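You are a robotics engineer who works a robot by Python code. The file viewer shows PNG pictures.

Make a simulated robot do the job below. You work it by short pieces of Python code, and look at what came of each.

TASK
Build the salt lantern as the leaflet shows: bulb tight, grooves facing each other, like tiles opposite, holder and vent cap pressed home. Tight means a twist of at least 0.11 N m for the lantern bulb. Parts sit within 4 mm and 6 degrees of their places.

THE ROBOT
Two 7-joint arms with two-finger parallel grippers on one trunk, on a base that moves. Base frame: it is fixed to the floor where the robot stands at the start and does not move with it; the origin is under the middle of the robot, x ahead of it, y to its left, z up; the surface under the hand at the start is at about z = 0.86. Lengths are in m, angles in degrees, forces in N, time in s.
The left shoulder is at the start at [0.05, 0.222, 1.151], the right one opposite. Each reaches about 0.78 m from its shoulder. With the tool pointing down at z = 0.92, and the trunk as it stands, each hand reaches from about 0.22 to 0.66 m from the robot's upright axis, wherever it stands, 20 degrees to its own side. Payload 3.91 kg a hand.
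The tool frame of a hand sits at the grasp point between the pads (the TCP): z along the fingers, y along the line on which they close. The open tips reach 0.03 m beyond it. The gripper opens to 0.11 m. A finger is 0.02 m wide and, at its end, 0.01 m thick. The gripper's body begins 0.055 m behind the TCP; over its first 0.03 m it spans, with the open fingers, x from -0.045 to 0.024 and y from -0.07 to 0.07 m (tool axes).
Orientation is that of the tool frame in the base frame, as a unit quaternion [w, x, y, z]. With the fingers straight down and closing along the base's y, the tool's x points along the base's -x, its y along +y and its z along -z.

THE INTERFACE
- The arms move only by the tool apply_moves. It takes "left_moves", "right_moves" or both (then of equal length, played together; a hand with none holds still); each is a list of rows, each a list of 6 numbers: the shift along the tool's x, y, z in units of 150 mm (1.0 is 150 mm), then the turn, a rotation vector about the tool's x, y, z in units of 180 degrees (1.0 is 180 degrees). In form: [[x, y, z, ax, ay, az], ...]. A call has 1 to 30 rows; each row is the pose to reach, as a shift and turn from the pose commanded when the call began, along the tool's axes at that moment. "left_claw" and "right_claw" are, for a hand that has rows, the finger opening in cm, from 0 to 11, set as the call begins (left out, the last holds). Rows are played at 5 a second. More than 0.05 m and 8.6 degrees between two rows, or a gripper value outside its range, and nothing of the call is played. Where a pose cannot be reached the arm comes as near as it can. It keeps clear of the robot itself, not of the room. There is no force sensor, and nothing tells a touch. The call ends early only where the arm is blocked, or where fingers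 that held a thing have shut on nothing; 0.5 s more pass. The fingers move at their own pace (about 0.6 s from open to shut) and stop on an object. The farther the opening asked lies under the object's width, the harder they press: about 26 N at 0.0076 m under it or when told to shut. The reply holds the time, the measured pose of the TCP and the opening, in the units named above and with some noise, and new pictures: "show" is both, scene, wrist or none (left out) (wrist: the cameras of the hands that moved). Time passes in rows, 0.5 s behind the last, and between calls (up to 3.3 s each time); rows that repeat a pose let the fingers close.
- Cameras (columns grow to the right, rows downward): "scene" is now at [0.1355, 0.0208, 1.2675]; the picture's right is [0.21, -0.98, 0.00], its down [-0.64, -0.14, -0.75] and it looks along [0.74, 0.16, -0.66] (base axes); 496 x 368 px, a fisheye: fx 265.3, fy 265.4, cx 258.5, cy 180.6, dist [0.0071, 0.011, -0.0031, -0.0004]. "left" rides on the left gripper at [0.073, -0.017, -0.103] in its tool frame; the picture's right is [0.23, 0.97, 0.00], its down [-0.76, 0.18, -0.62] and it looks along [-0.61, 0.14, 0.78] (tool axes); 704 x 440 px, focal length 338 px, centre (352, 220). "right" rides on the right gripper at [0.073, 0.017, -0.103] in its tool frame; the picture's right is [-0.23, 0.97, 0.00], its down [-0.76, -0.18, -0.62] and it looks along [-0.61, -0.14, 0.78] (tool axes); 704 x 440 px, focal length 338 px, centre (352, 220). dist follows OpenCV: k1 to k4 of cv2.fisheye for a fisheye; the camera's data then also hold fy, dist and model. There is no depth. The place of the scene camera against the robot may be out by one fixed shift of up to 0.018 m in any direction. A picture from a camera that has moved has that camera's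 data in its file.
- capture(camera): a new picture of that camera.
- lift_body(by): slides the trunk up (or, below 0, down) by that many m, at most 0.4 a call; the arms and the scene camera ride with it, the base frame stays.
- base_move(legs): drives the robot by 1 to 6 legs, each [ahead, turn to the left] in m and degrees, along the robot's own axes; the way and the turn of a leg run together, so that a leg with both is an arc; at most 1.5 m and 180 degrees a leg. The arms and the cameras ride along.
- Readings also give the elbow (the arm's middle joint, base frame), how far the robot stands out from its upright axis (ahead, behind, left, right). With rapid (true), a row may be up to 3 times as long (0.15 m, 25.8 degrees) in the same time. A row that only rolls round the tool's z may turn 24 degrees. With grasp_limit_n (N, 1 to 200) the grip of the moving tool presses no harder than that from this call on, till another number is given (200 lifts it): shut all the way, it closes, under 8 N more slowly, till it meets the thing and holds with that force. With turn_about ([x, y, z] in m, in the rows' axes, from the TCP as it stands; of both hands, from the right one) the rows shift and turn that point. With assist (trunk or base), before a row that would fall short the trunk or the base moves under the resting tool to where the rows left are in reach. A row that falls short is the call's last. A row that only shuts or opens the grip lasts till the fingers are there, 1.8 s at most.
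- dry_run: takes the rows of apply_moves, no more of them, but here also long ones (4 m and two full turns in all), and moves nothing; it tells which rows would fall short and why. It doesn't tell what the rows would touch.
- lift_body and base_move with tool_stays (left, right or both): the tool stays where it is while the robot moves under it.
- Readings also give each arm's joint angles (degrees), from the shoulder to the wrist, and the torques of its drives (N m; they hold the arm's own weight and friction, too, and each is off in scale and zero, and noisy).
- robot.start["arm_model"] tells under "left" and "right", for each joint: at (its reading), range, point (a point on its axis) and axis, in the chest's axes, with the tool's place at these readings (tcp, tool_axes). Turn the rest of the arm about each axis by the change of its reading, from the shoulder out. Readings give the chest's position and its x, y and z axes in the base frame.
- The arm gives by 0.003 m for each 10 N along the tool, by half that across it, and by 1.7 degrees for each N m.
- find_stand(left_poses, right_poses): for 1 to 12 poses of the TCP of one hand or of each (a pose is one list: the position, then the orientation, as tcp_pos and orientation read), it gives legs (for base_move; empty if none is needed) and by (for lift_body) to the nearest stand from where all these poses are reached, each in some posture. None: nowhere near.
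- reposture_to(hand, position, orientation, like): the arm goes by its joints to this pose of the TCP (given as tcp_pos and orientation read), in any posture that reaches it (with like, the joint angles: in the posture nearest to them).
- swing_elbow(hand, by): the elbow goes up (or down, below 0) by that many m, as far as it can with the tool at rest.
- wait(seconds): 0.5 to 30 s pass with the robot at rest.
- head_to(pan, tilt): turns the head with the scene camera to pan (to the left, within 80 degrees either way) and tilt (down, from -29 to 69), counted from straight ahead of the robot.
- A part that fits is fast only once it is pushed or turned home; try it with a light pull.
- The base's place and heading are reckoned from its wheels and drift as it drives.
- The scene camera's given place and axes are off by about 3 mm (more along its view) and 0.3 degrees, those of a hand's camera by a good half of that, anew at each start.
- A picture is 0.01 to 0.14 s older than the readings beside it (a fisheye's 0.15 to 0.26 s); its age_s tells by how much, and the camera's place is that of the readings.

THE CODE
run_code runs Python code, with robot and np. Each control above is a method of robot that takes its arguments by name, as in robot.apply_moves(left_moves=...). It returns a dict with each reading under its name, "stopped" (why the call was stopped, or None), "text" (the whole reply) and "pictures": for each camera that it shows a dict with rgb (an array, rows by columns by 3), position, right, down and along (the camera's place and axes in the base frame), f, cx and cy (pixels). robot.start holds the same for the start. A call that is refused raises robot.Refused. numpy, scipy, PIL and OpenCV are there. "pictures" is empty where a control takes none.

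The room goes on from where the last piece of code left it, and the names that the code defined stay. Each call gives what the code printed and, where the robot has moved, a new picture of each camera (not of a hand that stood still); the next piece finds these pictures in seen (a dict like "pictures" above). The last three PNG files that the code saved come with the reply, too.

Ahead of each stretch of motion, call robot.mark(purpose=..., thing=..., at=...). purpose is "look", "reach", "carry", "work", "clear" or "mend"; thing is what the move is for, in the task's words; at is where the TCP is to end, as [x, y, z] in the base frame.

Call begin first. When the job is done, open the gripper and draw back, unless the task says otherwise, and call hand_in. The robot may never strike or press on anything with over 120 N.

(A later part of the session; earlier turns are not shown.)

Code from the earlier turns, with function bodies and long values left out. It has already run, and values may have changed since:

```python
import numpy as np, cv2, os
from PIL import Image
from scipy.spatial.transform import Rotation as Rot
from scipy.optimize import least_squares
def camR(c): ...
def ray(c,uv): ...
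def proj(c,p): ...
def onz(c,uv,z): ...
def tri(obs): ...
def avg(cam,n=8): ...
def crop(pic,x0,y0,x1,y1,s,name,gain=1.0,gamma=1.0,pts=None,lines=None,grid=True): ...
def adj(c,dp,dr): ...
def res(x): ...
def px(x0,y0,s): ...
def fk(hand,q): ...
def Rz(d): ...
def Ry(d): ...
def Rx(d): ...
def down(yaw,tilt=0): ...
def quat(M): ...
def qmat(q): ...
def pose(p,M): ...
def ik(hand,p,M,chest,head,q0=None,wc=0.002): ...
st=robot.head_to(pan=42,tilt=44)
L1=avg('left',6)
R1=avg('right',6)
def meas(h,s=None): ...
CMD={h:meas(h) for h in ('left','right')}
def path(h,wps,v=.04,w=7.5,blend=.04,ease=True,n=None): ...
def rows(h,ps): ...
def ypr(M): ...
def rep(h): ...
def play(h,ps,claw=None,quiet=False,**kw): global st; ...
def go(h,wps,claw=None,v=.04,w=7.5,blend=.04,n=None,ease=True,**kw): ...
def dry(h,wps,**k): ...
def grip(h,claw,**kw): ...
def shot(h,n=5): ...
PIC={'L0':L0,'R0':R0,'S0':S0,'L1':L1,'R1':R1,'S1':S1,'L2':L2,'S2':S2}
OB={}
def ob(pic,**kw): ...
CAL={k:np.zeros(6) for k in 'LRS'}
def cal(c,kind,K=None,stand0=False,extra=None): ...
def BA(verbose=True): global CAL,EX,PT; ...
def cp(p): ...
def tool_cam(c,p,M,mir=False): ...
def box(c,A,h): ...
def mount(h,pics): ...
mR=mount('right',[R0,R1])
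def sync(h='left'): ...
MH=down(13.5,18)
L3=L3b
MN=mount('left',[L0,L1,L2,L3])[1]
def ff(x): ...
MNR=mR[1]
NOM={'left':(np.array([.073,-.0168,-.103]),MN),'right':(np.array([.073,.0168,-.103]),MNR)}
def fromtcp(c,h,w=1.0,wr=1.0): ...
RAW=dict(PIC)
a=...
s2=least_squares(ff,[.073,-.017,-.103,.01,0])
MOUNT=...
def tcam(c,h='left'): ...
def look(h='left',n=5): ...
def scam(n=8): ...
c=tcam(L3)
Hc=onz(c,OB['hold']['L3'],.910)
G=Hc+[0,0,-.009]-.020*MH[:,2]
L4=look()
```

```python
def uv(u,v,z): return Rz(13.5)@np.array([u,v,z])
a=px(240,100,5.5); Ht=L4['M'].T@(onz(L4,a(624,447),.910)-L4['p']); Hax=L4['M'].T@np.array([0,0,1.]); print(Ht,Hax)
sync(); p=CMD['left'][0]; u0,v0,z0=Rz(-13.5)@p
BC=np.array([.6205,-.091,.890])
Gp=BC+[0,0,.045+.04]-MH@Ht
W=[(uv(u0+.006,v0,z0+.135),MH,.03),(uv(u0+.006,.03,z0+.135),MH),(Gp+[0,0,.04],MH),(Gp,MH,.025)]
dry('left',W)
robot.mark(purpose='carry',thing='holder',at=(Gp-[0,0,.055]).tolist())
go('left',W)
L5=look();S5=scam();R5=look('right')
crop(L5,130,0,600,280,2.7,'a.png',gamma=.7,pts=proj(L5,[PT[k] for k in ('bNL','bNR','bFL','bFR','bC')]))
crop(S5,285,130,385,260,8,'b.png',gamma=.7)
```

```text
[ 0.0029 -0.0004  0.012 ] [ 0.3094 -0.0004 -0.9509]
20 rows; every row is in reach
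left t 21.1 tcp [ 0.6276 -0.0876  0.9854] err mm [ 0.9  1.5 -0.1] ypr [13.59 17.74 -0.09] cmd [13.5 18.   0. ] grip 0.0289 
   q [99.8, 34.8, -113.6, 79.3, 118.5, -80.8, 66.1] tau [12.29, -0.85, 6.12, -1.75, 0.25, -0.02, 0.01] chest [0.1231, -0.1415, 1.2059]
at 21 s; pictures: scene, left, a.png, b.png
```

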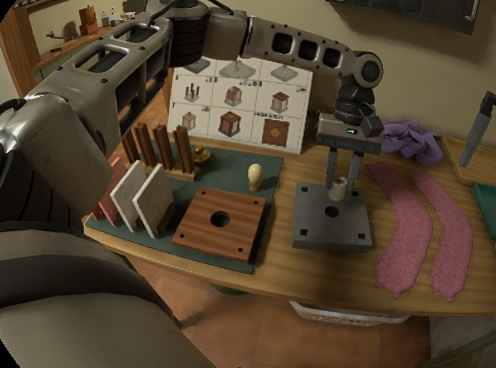

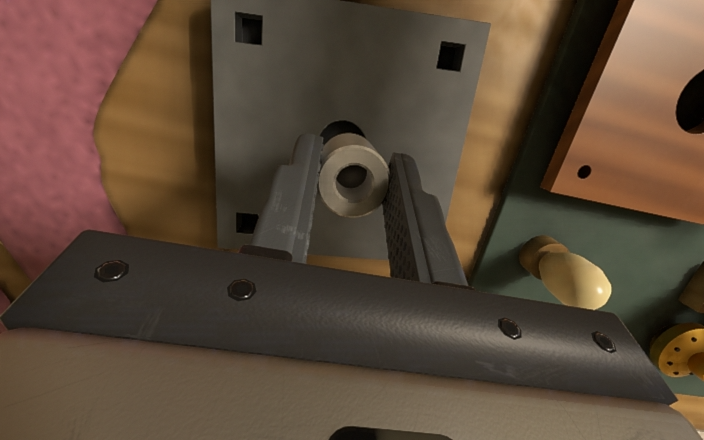

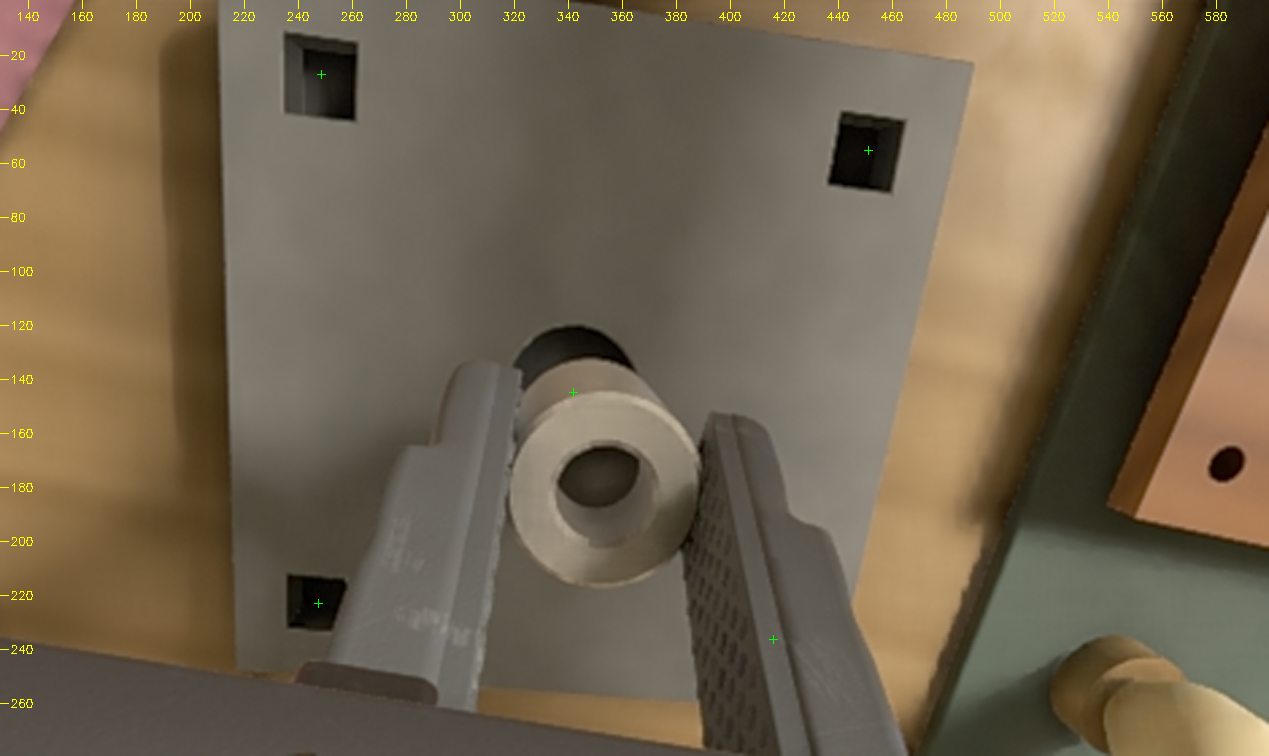

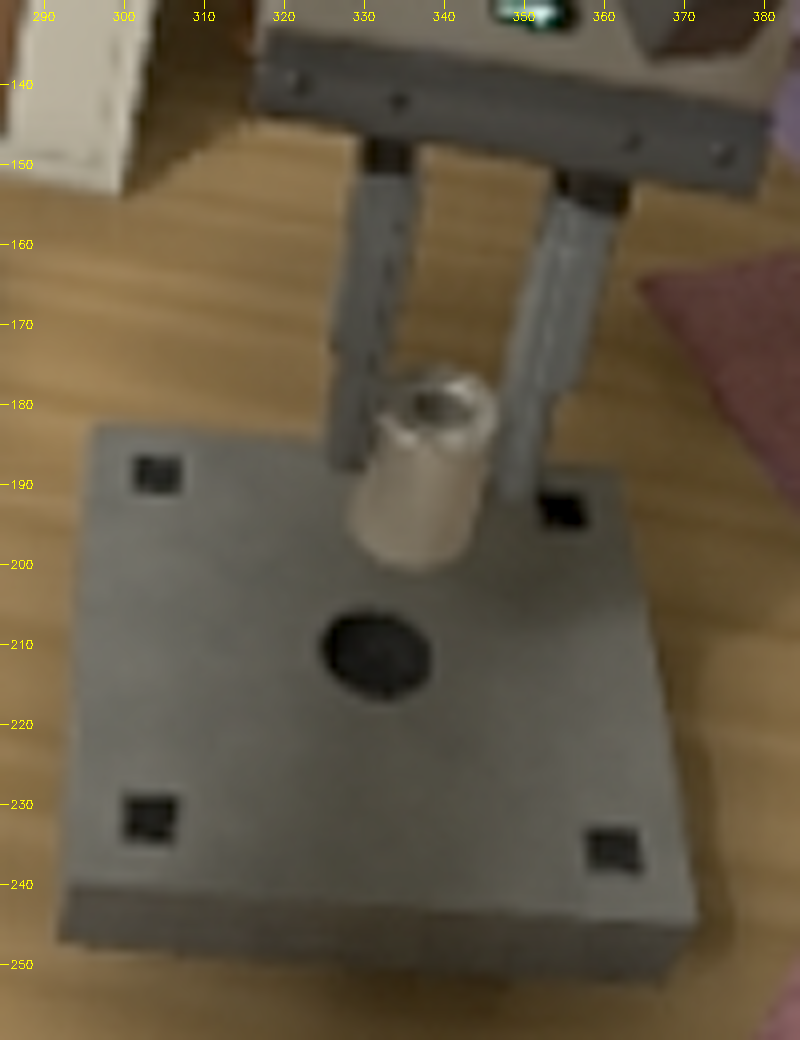

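```python
from scipy.ndimage import map_coordinates, gaussian_filter
def seg(a,b,n=8,m=.12):
    a=np.array(a,float);b=np.array(b,float); t=np.linspace(m,1-m,n)[:,None]
    d=(b-a)/np.linalg.norm(b-a); return np.c_[a+t*(b-a),np.tile(d,(n,1))]
def circ(c,r,n=36,a0=0,a1=360):
    t=np.radians(np.linspace(a0,a1,n,endpoint=(a1-a0)<360)); z=0*t
    return np.c_[np.array(c)+r*np.c_[np.cos(t),np.sin(t),z],-np.sin(t),np.cos(t),z]
def sq(c,h,n=8):
    c=np.array(c,float); K=[c+[i*h,j*h,0] for i,j in[(-1,-1),(1,-1),(1,1),(-1,1),(-1,-1)]]
    return np.vstack([seg(K[i],K[i+1],n) for i in range(4)])
def xf(E,M,p): return np.c_[E[:,:3]@M.T+p,E[:,3:]@M.T]
def handmask(c,h='left',pad=4):
    m=np.zeros(c['rgb'].shape[:2],np.uint8); w=c['st'][h+'_grip_width']/2
    T=lambda P:proj(c,np.array(P)@c['M'].T+c['p'])
    for sg in(-1,1):
        for (za,zb,t0,t1) in[(.03,.008,.011,.013),(.01,-.055,.016,.018)]:
            P=[[x,sg*(w+y),z] for x in(-.0105,.0105) for z,t in((za,t0),(zb,t1)) for y in(0,t)]
            cv2.fillConvexPoly(m,cv2.convexHull(T(P).astype(np.int32)),1)
    B=np.array([[0,295],[80,228],[620,308],[690,400],[690,440],[0,440]])
    if h=='right': B[:,0]=704-B[:,0]; B[:,1]-=5
    cv2.fillPoly(m,[B.astype(np.int32)],1)
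    return cv2.dilate(m,np.ones((2*pad+1,2*pad+1),np.uint8))
def addmask(m,c,P,pad=3):
    a=np.zeros_like(m); cv2.fillConvexPoly(a,cv2.convexHull(np.clip(proj(c,P),-3000,3000).astype(np.int32)),1)
    return m|cv2.dilate(a,np.ones((2*pad+1,2*pad+1),np.uint8))
def findedges(c,E,rng,mask=None,thr=1.5):
    if 'g' not in c: c['g']=np.stack([gaussian_filter(np.sqrt(c['rgb'][...,k].astype(float)*60+300)*0+c['rgb'][...,k].astype(float),.6) for k in range(3)])
    u=proj(c,E[:,:3]); t=proj(c,E[:,:3]+1e-4*E[:,3:])-u; t/=np.linalg.norm(t,axis=1)[:,None]+1e-12; n=np.c_[-t[:,1],t[:,0]]
    H,Wd=c['rgb'].shape[:2]; ok=(u[:,0]>rng+1)&(u[:,0]<Wd-rng-2)&(u[:,1]>rng+1)&(u[:,1]<H-rng-2)&((E[:,:3]-c['position'])@c['along']>.01)
    if mask is not None: ok&=mask[np.clip(u[:,1].round().astype(int),0,H-1),np.clip(u[:,0].round().astype(int),0,Wd-1)]==0
    ss=np.arange(-rng-.5,rng+.51,.25); pr=0
    for o in(-1,0,1):
        q=u[:,None]+ss[None,:,None]*n[:,None]+o*t[:,None]
        pr=pr+np.stack([map_coordinates(c['g'][k],[q[...,1],q[...,0]],order=1,mode='nearest') for k in range(3)],-1)/3
    g=np.linalg.norm(pr[:,4:]-pr[:,:-4],axis=2); sm=ss[2:-2]; i=g.argmax(1); gm=g.max(1)
    ok&=(gm>thr)&(i>0)&(i<len(sm)-1)
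    wv=np.clip(g-.7*gm[:,None],0,None)*(np.abs(sm[None]-sm[i][:,None])<1.3); d=(wv*sm).sum(1)/(wv.sum(1)+1e-9)
    return ok,u+d[:,None]*n,n
def efit(views,x0,sig,rngs=(5,3,2),thr=2.,quiet=False):
    # views: (cam, model(x)->edges, mask)
    x0=np.array(x0,float); sig=np.array(sig,float); y=np.zeros(len(x0))
    for rng in rngs:
        F=[findedges(c,m(x0+y*sig),rng,k,thr) for c,m,k in views]
        def f(y): return np.concatenate([(((proj(c,m(x0+y*sig)[:,:3])-q)*n).sum(1))[ok]/.4 for (c,m,k),(ok,q,n) in zip(views,F)]+[y])
        s=least_squares(f,y,loss='cauchy' if rng<4 else 'soft_l1',f_scale=1.5); y=s.x
    sd=np.sqrt(np.diag(np.linalg.pinv(s.jac.T@s.jac)))*sig; r=s.fun[:-len(y)]*.4
    if not quiet: print('fit',x0+y*sig,'\n sd',sd,'n',[int(a[0].sum()) for a in F],'med px %.2f'%np.median(np.abs(r)),'inl %.2f'%np.mean(np.abs(r)<.8))
    return x0+y*sig
def show(c,Es,box,s,name,gamma=.7,mask=None,gain=1.):
    im=crop(c,*box,s,None,gamma=gamma,gain=gain)
    for E,col in zip(Es,[(0,255,0),(255,0,255),(0,255,255),(255,80,0),(255,255,0),(80,80,255)]*3):
        for u,v in np.atleast_2d(proj(c,E[:,:3])):
            if abs(u)<2000 and abs(v)<2000: cv2.circle(im,(int(round((u-max(0,int(box[0]))+.5)*s-.5)),int(round((v-max(0,int(box[1]))+.5)*s-.5))),1,col,-1)
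    if name: Image.fromarray(im).save(name)
    return im
def baseE(x,dims=None,centre=True,holes=(0,1,2,3)):
    h,sp,hh,r=x[4:8] if dims is None else dims
    E=[sq([0,0,0],h,30)]+[sq([i*sp,j*sp,0],hh,5) for k,(i,j) in enumerate([(-1,-1),(1,-1),(1,1),(-1,1)]) if k in holes]+([circ([0,0,0],r)] if centre else [])
    return xf(np.vstack(E),Rz(x[3]),x[:3])
def cylP(top,ax,r,L):
    M=Rot.align_vectors([ax],[[0,0,1]])[0].as_matrix()
    return xf(np.vstack([circ([0,0,0],r),circ([0,0,-L],r)]),M,top)
m5=addmask(handmask(L5),L5,cylP(L5['p']+L5['M']@Ht,L5['M']@Hax,.015,.044)[:,:3],2)
x0=[*BC,19.4,.077,.058,.007,.0155]
L1t=tcam(L1)
xb=efit([(L5,baseE,m5),(L1t,baseE,handmask(L1t))],x0,[.003,.003,.003,1,.002,.001,.001,.001])
BD=xb[4:8].copy()
for c,m in[(L5,m5),(L1t,handmask(L1t)),(tcam(R1,'right'),None),(cp('S2'),None)]: efit([(c,lambda x:baseE(x,BD),m)],xb[:4],[.003,.003,.003,1])
def holdE(x,c):
    top=x[:3]; M=Rx(x[3])@Ry(x[4]); d=c['position']-top; an=np.degrees(np.arctan2(d[1],d[0]))
    return xf(np.vstack([circ([0,0,0],x[5],48),circ([0,0,-x[6]],x[5],16,an-50,an+50)]),M,top)
xh=efit([(L5,lambda x:holdE(x,L5),None)],[*(L5['p']+L5['M']@Ht),0,0,.015,.044],[.002,.002,.002,1,1,.0001,.002])
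show(L5,[baseE(xb),holdE(xh,L5)],(200,0,500,270),4,'a.png')
show(S5,[baseE(xb),holdE(xh,S5)],(285,150,385,260),9,'b.png')
show(R5,[baseE(xb),holdE(xh,R5)],(440,0,704,200),4.5,'c.png')
```

```text
fit [ 0.6205 -0.0913  0.8916 19.4054  0.0771  0.0574  0.0072  0.0149] 
 sd [0.     0.     0.0002 0.0337 0.0001 0.0001 0.     0.0001] n [135, 218] med px 0.29 inl 0.93
fit [ 0.6207 -0.0911  0.8916 19.4912] 
 sd [0.     0.     0.0001 0.0326] n [134] med px 0.14 inl 1.00
fit [ 0.6198 -0.0914  0.8929 19.554 ] 
 sd [0.0001 0.0001 0.0002 0.0443] n [219] med px 0.11 inl 1.00
fit [ 0.6185 -0.0922  0.8958 19.5059] 
 sd [0.0002 0.0001 0.0003 0.0526] n [149] med px 0.09 inl 1.00
fit [ 0.6161 -0.0912  0.896  19.6501] 
 sd [0.0004 0.0001 0.0004 0.0938] n [236] med px 0.11 inl 1.00
fit [ 0.6225 -0.0881  0.9694  0.0419 -0.5137  0.015   0.0437] 
 sd [0.0002 0.0002 0.001  0.2572 0.218  0.0001 0.0018] n [60] med px 0.25 inl 0.78
at 21 s; pictures: a.png, b.png, c.png
```

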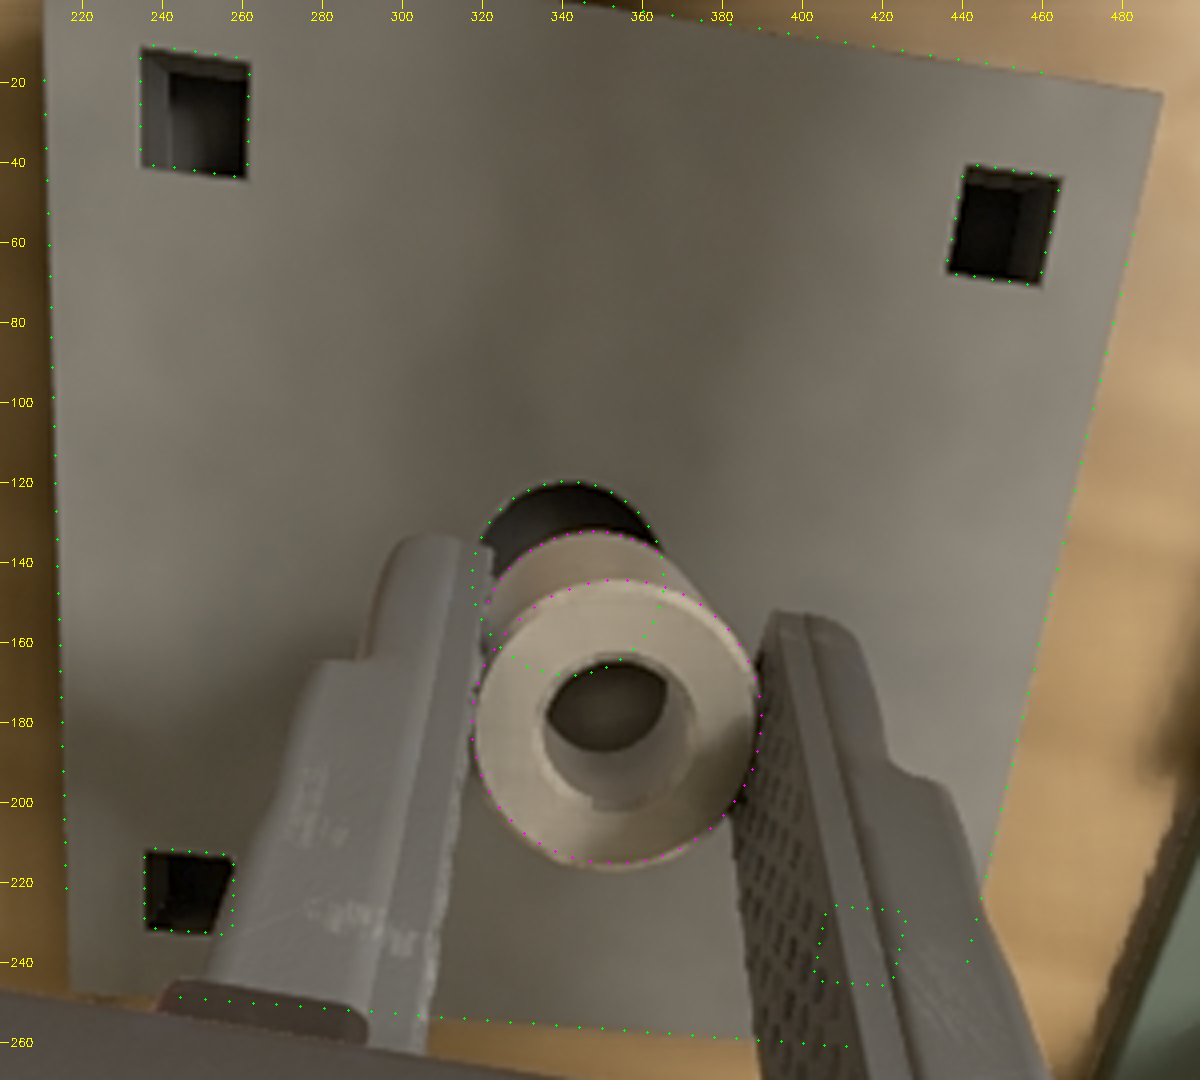

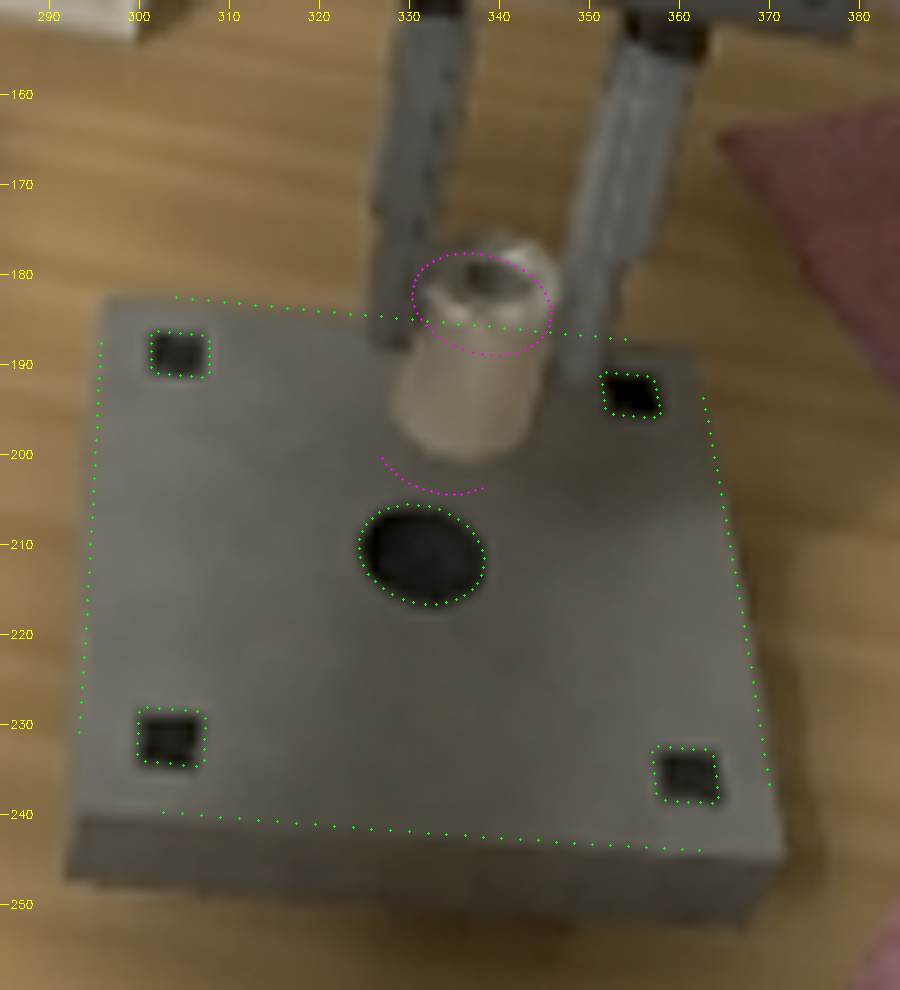

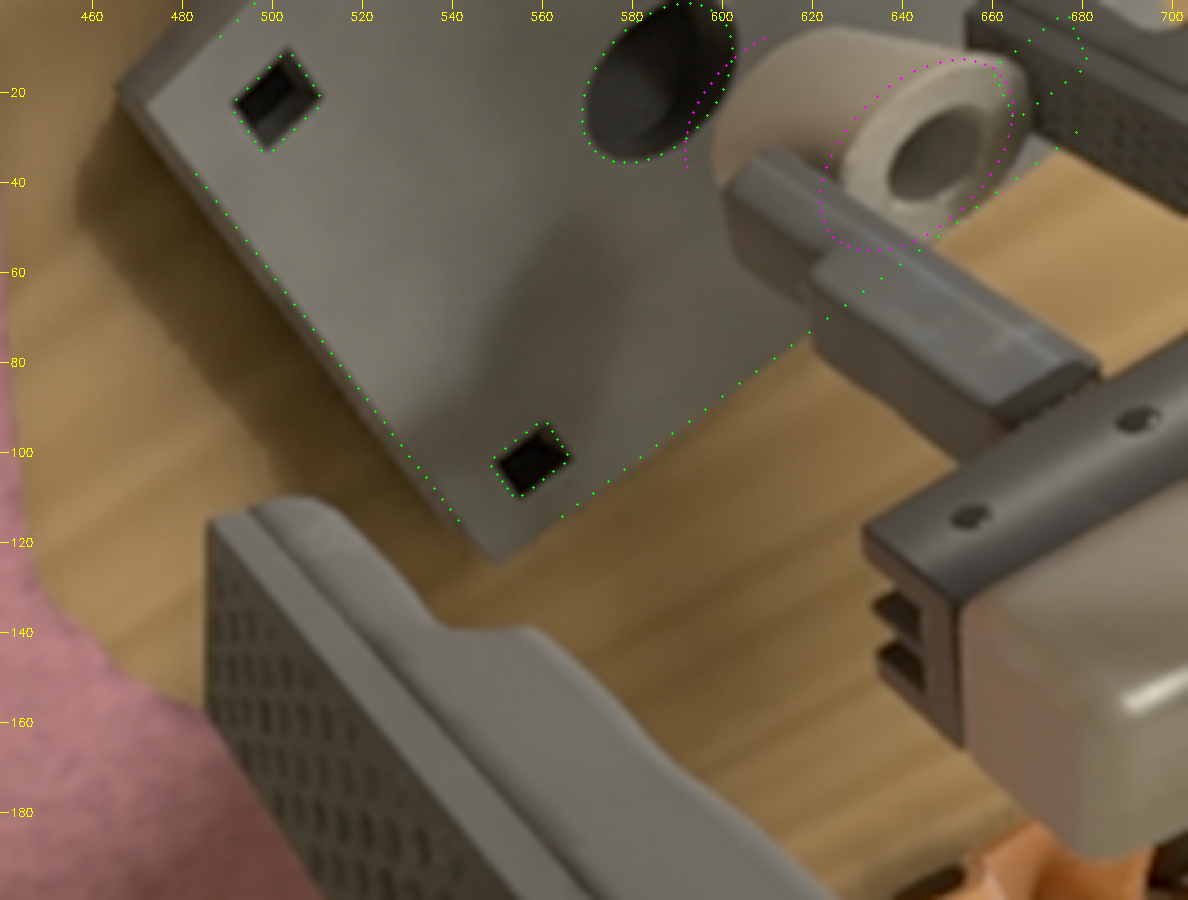

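```python
BD=np.array([.0779,.058,.0073,.0150])
def fitbase(c,m=None,x0=None,**k): return efit([(c,lambda x:baseE(x,BD,**k),m)],XB if x0 is None else x0,[.003,.003,.003,1])
XB=np.array([.621,-.091,.8895,19.5]); XB=fitbase(L5,m5)
def shifted(c,d): o=dict(c); o['position']=c['position']+d; return o
def gripP(c):
    return [np.array([[x,y,z] for x in xs for y in ys for z in zs])@c['M'].T+c['p'] for xs,ys,zs in[((-.012,.012),(-.035,.035),(.03,-.055)),((-.045,.03),(-.07,.07),(-.055,-.2))]]
def othermask(c,cl,extra=()):
    m=handmask(c,'right') if 'M' in c else np.zeros(c['rgb'].shape[:2],np.uint8)
    for P in list(gripP(cl))+list(extra): m=addmask(m,c,P)
    return m
HP=cylP(xh[:3]+[0,0,.004],[0,0,1],.015,.042)[:,:3]
R5s=shifted(R5,XB[:3]-fitbase(R5,othermask(R5,L5,[HP]))[:3]); S5s=shifted(S5,XB[:3]-fitbase(S5,othermask(S5,L5,[HP]))[:3])
def holdE(x,c):
    top=x[:3]; M=Rx(x[3])@Ry(x[4]); d=c['position']-top; an=np.degrees(np.arctan2(d[1],d[0])); b=np.degrees(np.arccos(min(1,x[5]/np.hypot(*d[:2]))))
    E=[circ([0,0,0],x[5],36,an+b,an+360-b),circ([0,0,-x[6]],x[5],20,an-b*.85,an+b*.85)]
    for s_ in(-1,1):
        e=Rz(an+s_*b)@[x[5],0,0]; E.append(seg(e,e-[0,0,x[6]],8))
    return xf(np.vstack(E),M,top)
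xh=efit([(c,(lambda x,c=c:holdE(x,c)),None) for c in(L5,R5s,S5s)],[.6215,-.089,.9735,0,0,.0145,.040],[.002,.002,.002,1,1,.0005,.003])
print('bottom',xh[:3]+Rx(xh[3])@Ry(xh[4])@[0,0,-xh[6]],XB)
show(L5,[baseE(XB,BD),holdE(xh,L5)],(290,100,420,230),8,'a.png')
show(R5s,[baseE(XB,BD),holdE(xh,R5s)],(560,0,704,100),8,'c.png')
```

```text
fit [ 0.621  -0.0909  0.8895 19.4937] 
 sd [0.     0.     0.0001 0.0321] n [134] med px 0.13 inl 1.00
fit [ 0.6202 -0.0904  0.8918 19.5014] 
 sd [0.0002 0.0002 0.0005 0.0752] n [101] med px 0.18 inl 1.00
fit [ 0.6182 -0.0913  0.8938 19.6373] 
 sd [0.0005 0.0001 0.0006 0.115 ] n [193] med px 0.16 inl 1.00
fit [ 0.622  -0.0885  0.9724 -0.7328  0.0649  0.0146  0.039 ] 
 sd [0.0001 0.0001 0.0003 0.2206 0.1848 0.0001 0.0004] n [65, 61, 60] med px 0.54 inl 0.65
bottom [ 0.6219 -0.089   0.9334] [ 0.621  -0.0909  0.8895 19.4937]
at 21 s; pictures: a.png, c.png
```

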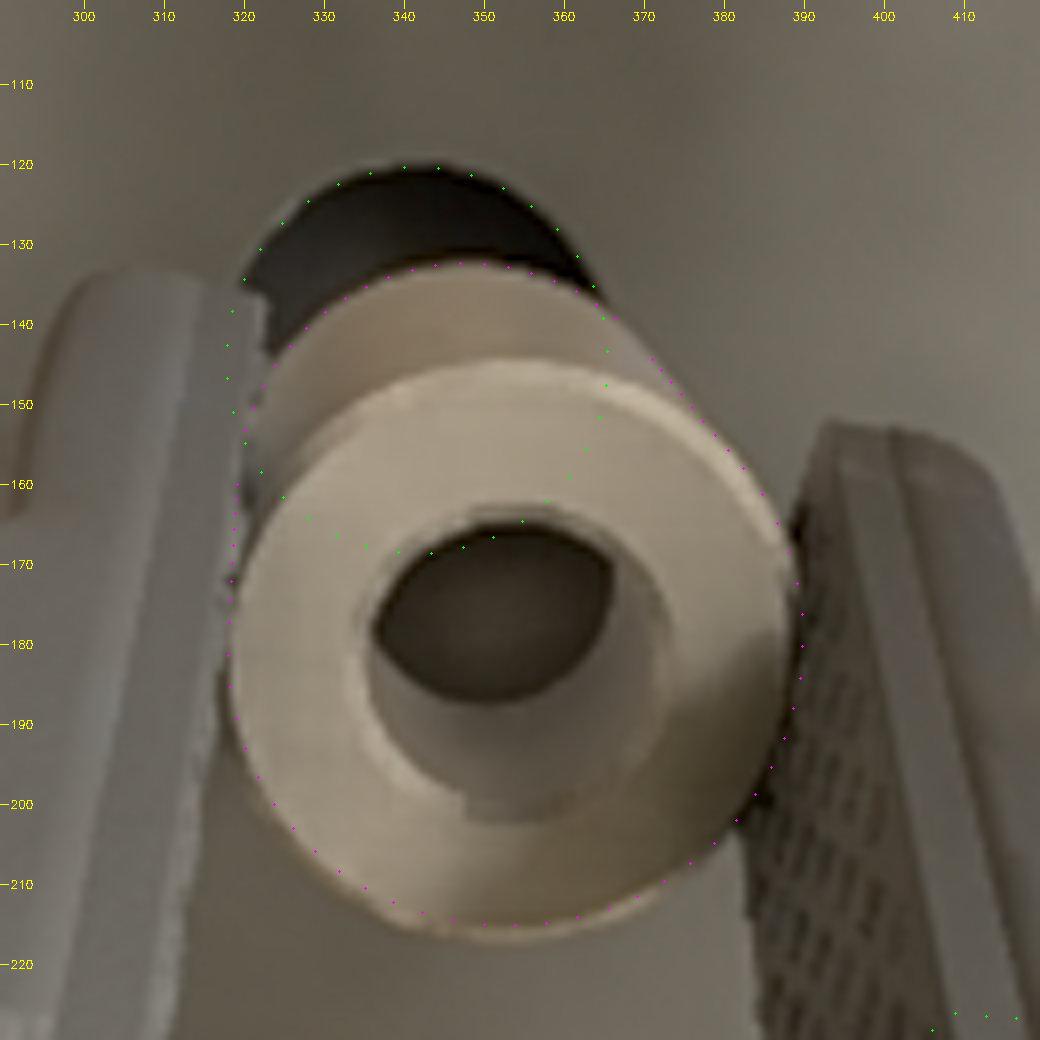

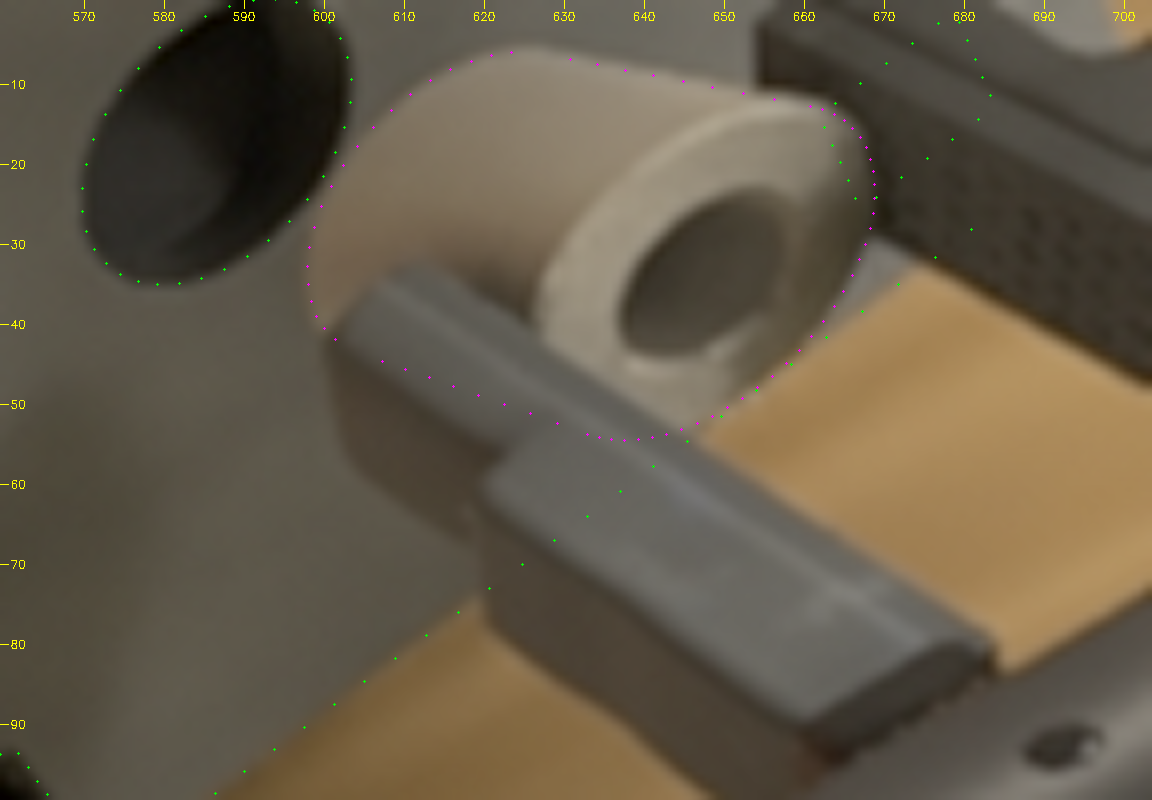

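```python
def rel(d,dR=None,h='left',**kw):
    p,M=CMD[h]; return go(h,[(p+np.array(d),M if dR is None else dR@M)],**kw)
Hb=L5['M'].T@(np.array([.622,-.0888,.931])-L5['p'])
def hcheck():
    c=look(); b=c['p']+c['M']@Hb
    m=addmask(handmask(c),c,cylP(b+[0,0,.042],[0,0,1],.015,.042)[:,:3],2)
    x=fitbase(c,m,centre=False); print('holder bottom - hole, mm',(b-x[:3])*1e3); return c,x,b
rel([-.001,-.0021,-.0375],v=.015)
L6,x6,b6=hcheck()
```

```text
left t 22.3 tcp [ 0.6268 -0.0905  0.9469] err mm [ 1.1  0.7 -1.1] ypr [13.59 17.74 -0.09] cmd [13.5 18.   0. ] grip 0.0289 
   q [95.2, 33.8, -114.0, 77.8, 116.3, -77.3, 65.3] tau [12.83, -0.33, 5.94, -0.95, 0.22, 0.02, 0.06] chest [0.1231, -0.1415, 1.2059]  
fit [ 0.6212 -0.0922  0.8895 19.452 ] 
 sd [0.     0.     0.0001 0.0349] n [93] med px 0.13 inl 1.00
holder bottom - hole, mm [0.0829 0.4622 3.0418]
at 22 s; pictures: scene, left
```

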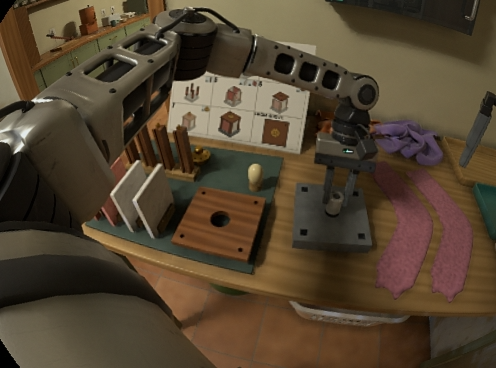

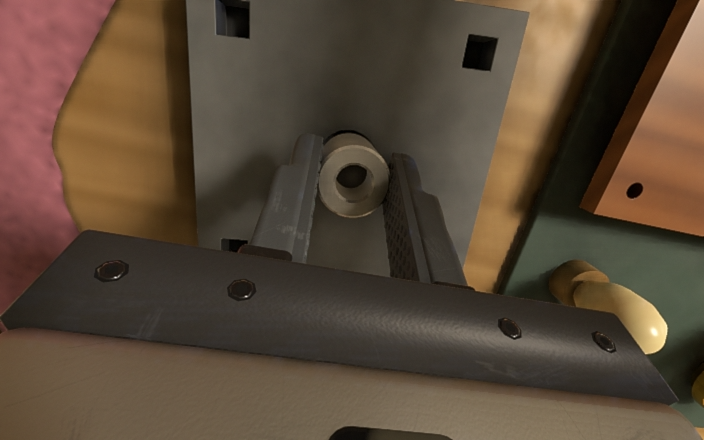

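```python
a=px(560,0,8)
for dpt in(.012,.014,.016,.018,.02): print(dpt,[round(float(np.linalg.norm((onz(R5s,a(*q),XB[2]-dpt)-XB[:3])[:2])),4) for q in[(225,190),(205,135),(190,245)]])
a=px(200,0,4)
for dpt in(.014,.016,.018,.02,.022): print('sq',dpt,Rz(-XB[3])@(onz(L5,a(170,73),XB[2]-dpt)-XB[:3]))
def wrench(s1,s0,h='left'):
    q=np.array(s1[h+'_joint angles']); a,B,_=fk(h,q); A=np.array(s1['chest axes']).T; J=[]
    for i in range(7):
        d=q.copy(); d[i]+=.01; a2,B2,_=fk(h,d); J.append(np.r_[A@(a2-a),A@Rot.from_matrix(B2@B.T).as_rotvec()]/np.radians(.01))
    J=np.array(J); dt=np.array(s1[h+'_joint torques'])-s0[h+'_joint torques']; w=1/np.array([.6,.6,.4,.4,.08,.08,.05])
    F=np.linalg.lstsq(J[:,:3]*w[:,None],dt*w,rcond=None)[0]; print('force by hand N',np.round(F,1)); return F
s_free=st
robot.mark(purpose='work',thing='holder',at=(CMD['left'][0]-[0,0,.02]).tolist())
p,M=CMD['left']
go('left',[(p+[0,-.0004,-.002],M),(p+[0,-.0004,-.016],M)],v=.005)
wrench(st,s_free)
L7,x7,b7=hcheck(); R7=look('right')
crop(R7,520,0,704,110,6,'a.png',gamma=.6)
```

```text
0.012 [0.0125, 0.0056, 0.0155]
0.014 [0.0137, 0.0068, 0.0164]
0.016 [0.0149, 0.008, 0.0175]
0.018 [0.0161, 0.0092, 0.0185]
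0.02 [0.0173, 0.0104, 0.0196]
sq 0.014 [-0.0646 -0.0645 -0.014 ]
sq 0.016 [-0.0649 -0.0649 -0.016 ]
sq 0.018 [-0.0652 -0.0654 -0.018 ]
sq 0.02 [-0.0655 -0.0658 -0.02  ]
sq 0.022 [-0.0657 -0.0663 -0.022 ]
left t 23.7 tcp [ 0.6266 -0.0909  0.9341] err mm [0.9 0.7 2.1] ypr [13.49 17.73  0.01] cmd [13.5 18.  -0. ] grip 0.0289 
   q [93.4, 33.3, -114.0, 76.9, 115.5, -76.1, 64.9] tau [10.76, -0.98, 4.85, -1.33, -0.01, 0.28, -0.04] chest [0.1226, -0.1415, 1.2059]  
force by hand N [ 0.5 -0.7 -4.9]
fit [ 0.6214 -0.092   0.8906 19.4408] 
 sd [0.     0.     0.0001 0.0348] n [85] med px 0.12 inl 1.00
holder bottom - hole, mm [ -0.3565  -0.0644 -10.8797]
at 24 s; pictures: scene, left, a.png
```

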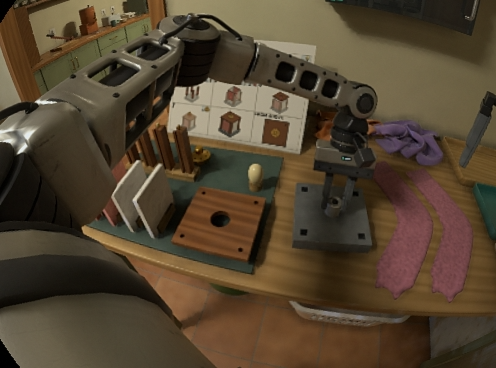

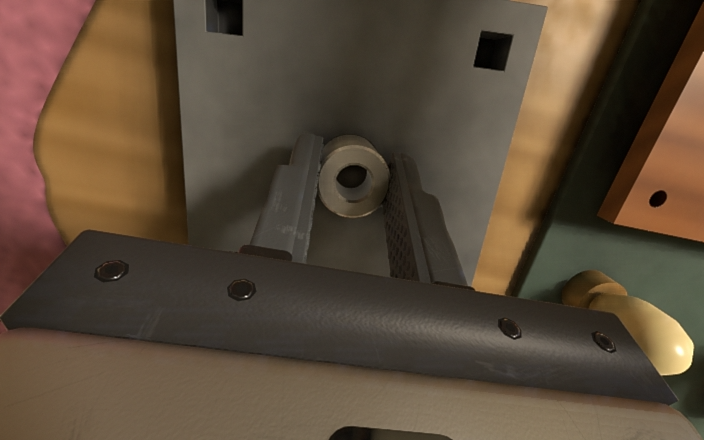

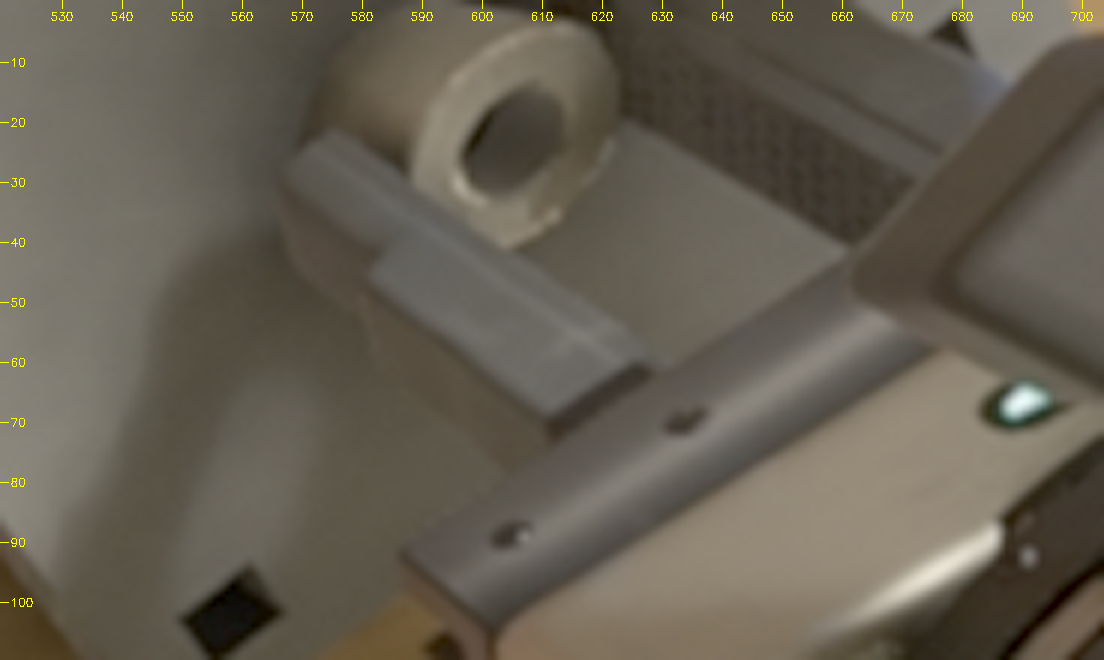

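```python
rel([0,0,-.009],v=.003)
wrench(st,s_free)
L8,x8,b8=hcheck(); R8=look('right')
crop(R8,520,0,704,110,6,'a.png',gamma=.6)
crop(L8,290,100,420,230,8,'b.png',gamma=.6)
```

```text
left t 24.9 tcp [ 0.6251 -0.0905  0.9263] err mm [-0.6  1.1  3.3] ypr [13.47 17.85 -0.09] cmd [13.5 18.  -0. ] grip 0.0289 
   q [92.6, 33.0, -113.9, 76.3, 115.2, -75.7, 64.5] tau [9.31, -1.12, 3.85, -1.52, -0.29, 0.67, -0.04] chest [0.1223, -0.142, 1.2052]  
force by hand N [ 1.7 -1.6 -9.5]
fit [ 0.6197 -0.0917  0.8887 19.4237] 
 sd [0.0001 0.     0.0001 0.0358] n [84] med px 0.12 inl 0.94
holder bottom - hole, mm [ -0.3434  -0.0507 -16.821 ]
at 25 s; pictures: scene, left, a.png, b.png
```

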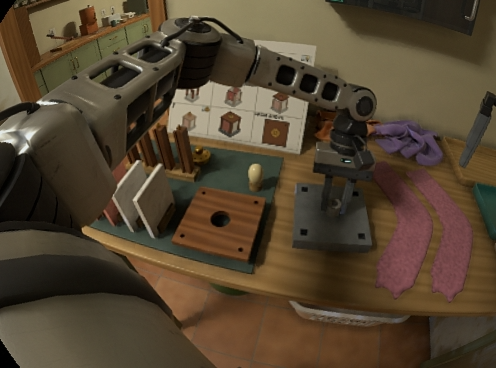

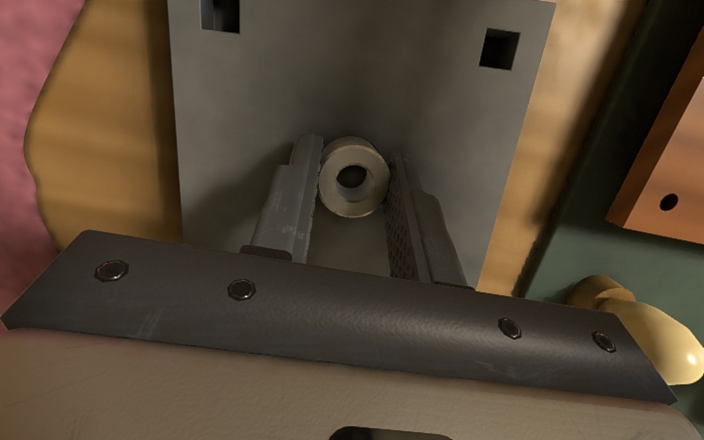

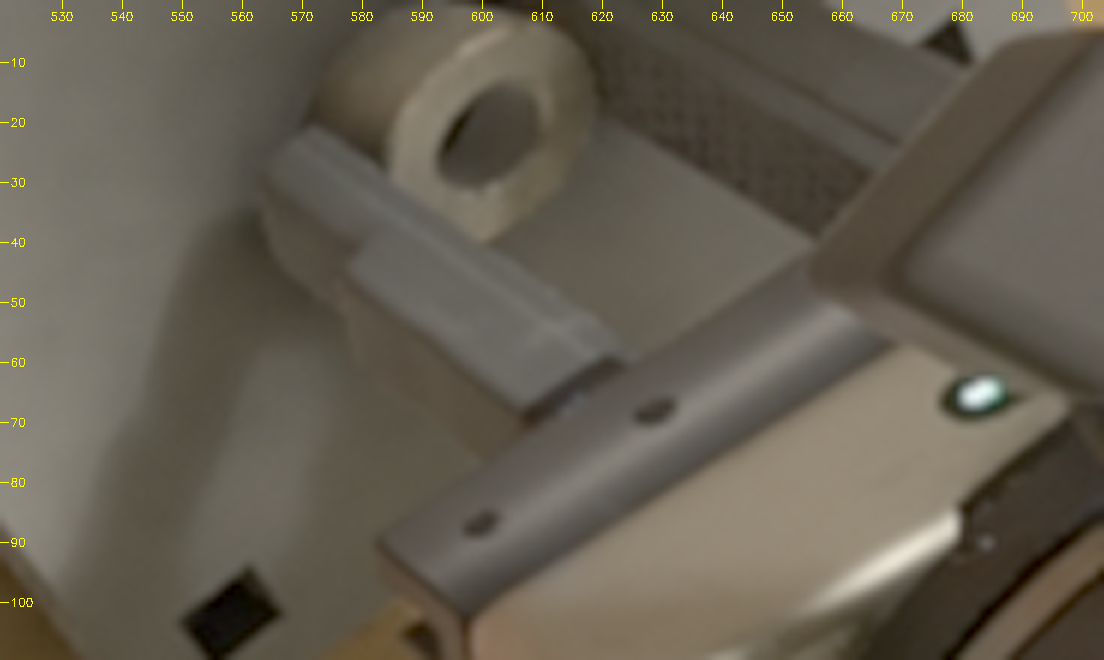

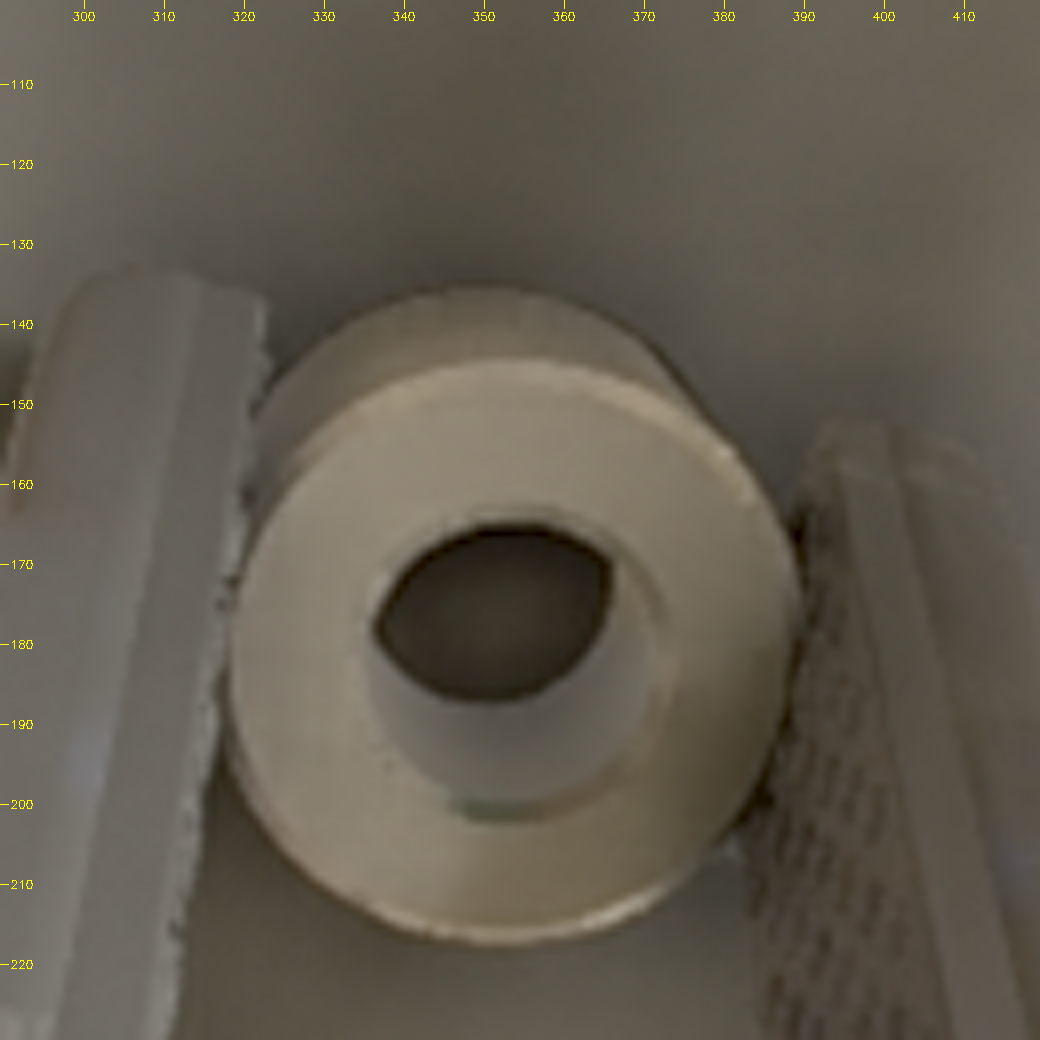

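```python
rel([0,0,-.0045],v=.003)
wrench(st,s_free)
L9,x9,b9=hcheck()
crop(L9,290,100,420,230,8,'b.png',gamma=.6)
```

```text
left t 25.6 tcp [ 0.6252 -0.0905  0.9262] err mm [-0.5  1.1  7.7] ypr [13.47 17.85 -0.09] cmd [13.5 18.  -0. ] grip 0.0289 
   q [92.4, 32.9, -113.8, 75.9, 115.2, -75.9, 64.3] tau [6.1, -1.42, 2.26, -1.64, -0.77, 1.34, -0.05] chest [0.1213, -0.141, 1.2056]  
force by hand N [  3.4  -3.2 -18.1]
fit [ 0.6198 -0.0917  0.8891 19.4175] 
 sd [0.     0.     0.0001 0.0338] n [84] med px 0.10 inl 0.95
holder bottom - hole, mm [ -0.3458  -0.0709 -17.3248]
at 26 s; pictures: scene, b.png
```

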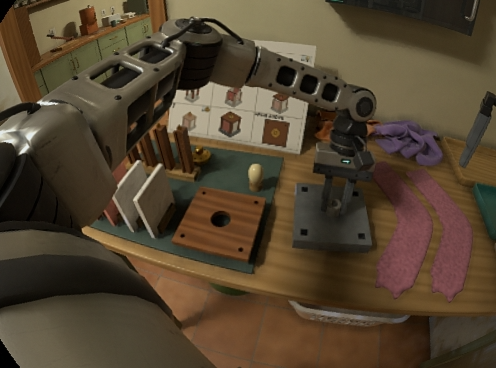

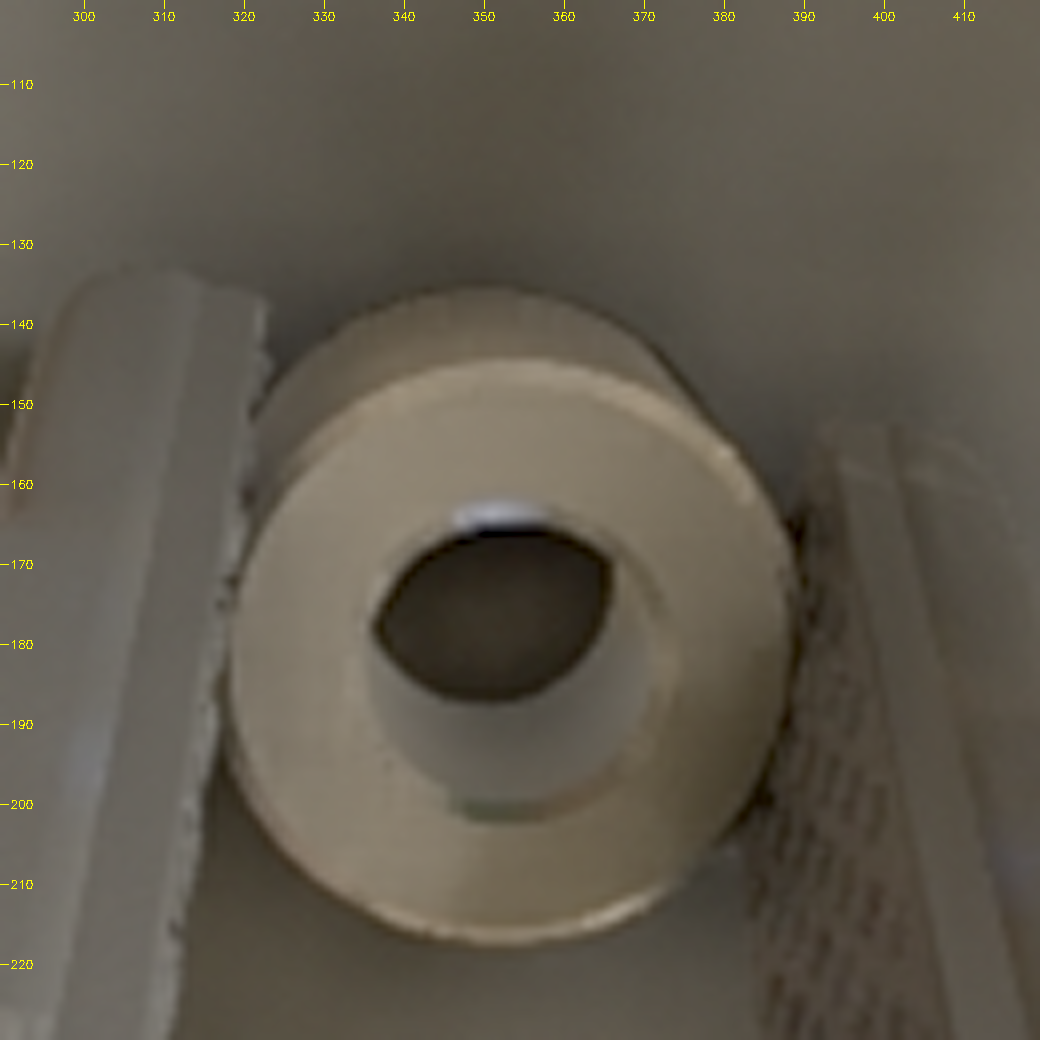

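```python
rel([0,0,.0112],v=.004)
wrench(st,s_free)
L10,x10,b10=hcheck(); R10=look('right')
print(fitbase(R10,othermask(R10,L10),centre=False),fitbase(R8,othermask(R8,L8),centre=False))
crop(L6,520,230,704,380,6,'b.png',gamma=.7)
crop(L5,490,210,650,330,7,'c.png',gamma=.7)
```

```text
left t 26.6 tcp [ 0.6252 -0.0904  0.9262] err mm [-0.5  1.2 -3.5] ypr [13.57 17.98 -0.18] cmd [13.5 18.  -0. ] grip 0.0289 
   q [93.4, 32.9, -115.2, 76.5, 116.2, -75.1, 64.2] tau [15.18, 0.9, 6.62, -1.62, -0.01, -0.19, 0.07] chest [0.1244, -0.1414, 1.2052]  
force by hand N [1.6 2.  4.4]
fit [ 0.6197 -0.0916  0.8891 19.5464] 
 sd [0.     0.     0.0001 0.0332] n [84] med px 0.12 inl 0.96
holder bottom - hole, mm [ -0.346   -0.0644 -17.2982]
fit [ 0.6196 -0.0911  0.8918 19.5983] 
 sd [0.0005 0.0003 0.0013 0.0911] n [54] med px 0.14 inl 1.00
fit [ 0.6197 -0.0915  0.8922 19.6278] 
 sd [0.0004 0.0003 0.001  0.0936] n [55] med px 0.15 inl 1.00
[ 0.6196 -0.0911  0.8918 19.5983] [ 0.6197 -0.0915  0.8922 19.6278]
at 27 s; pictures: scene, b.png, c.png
```

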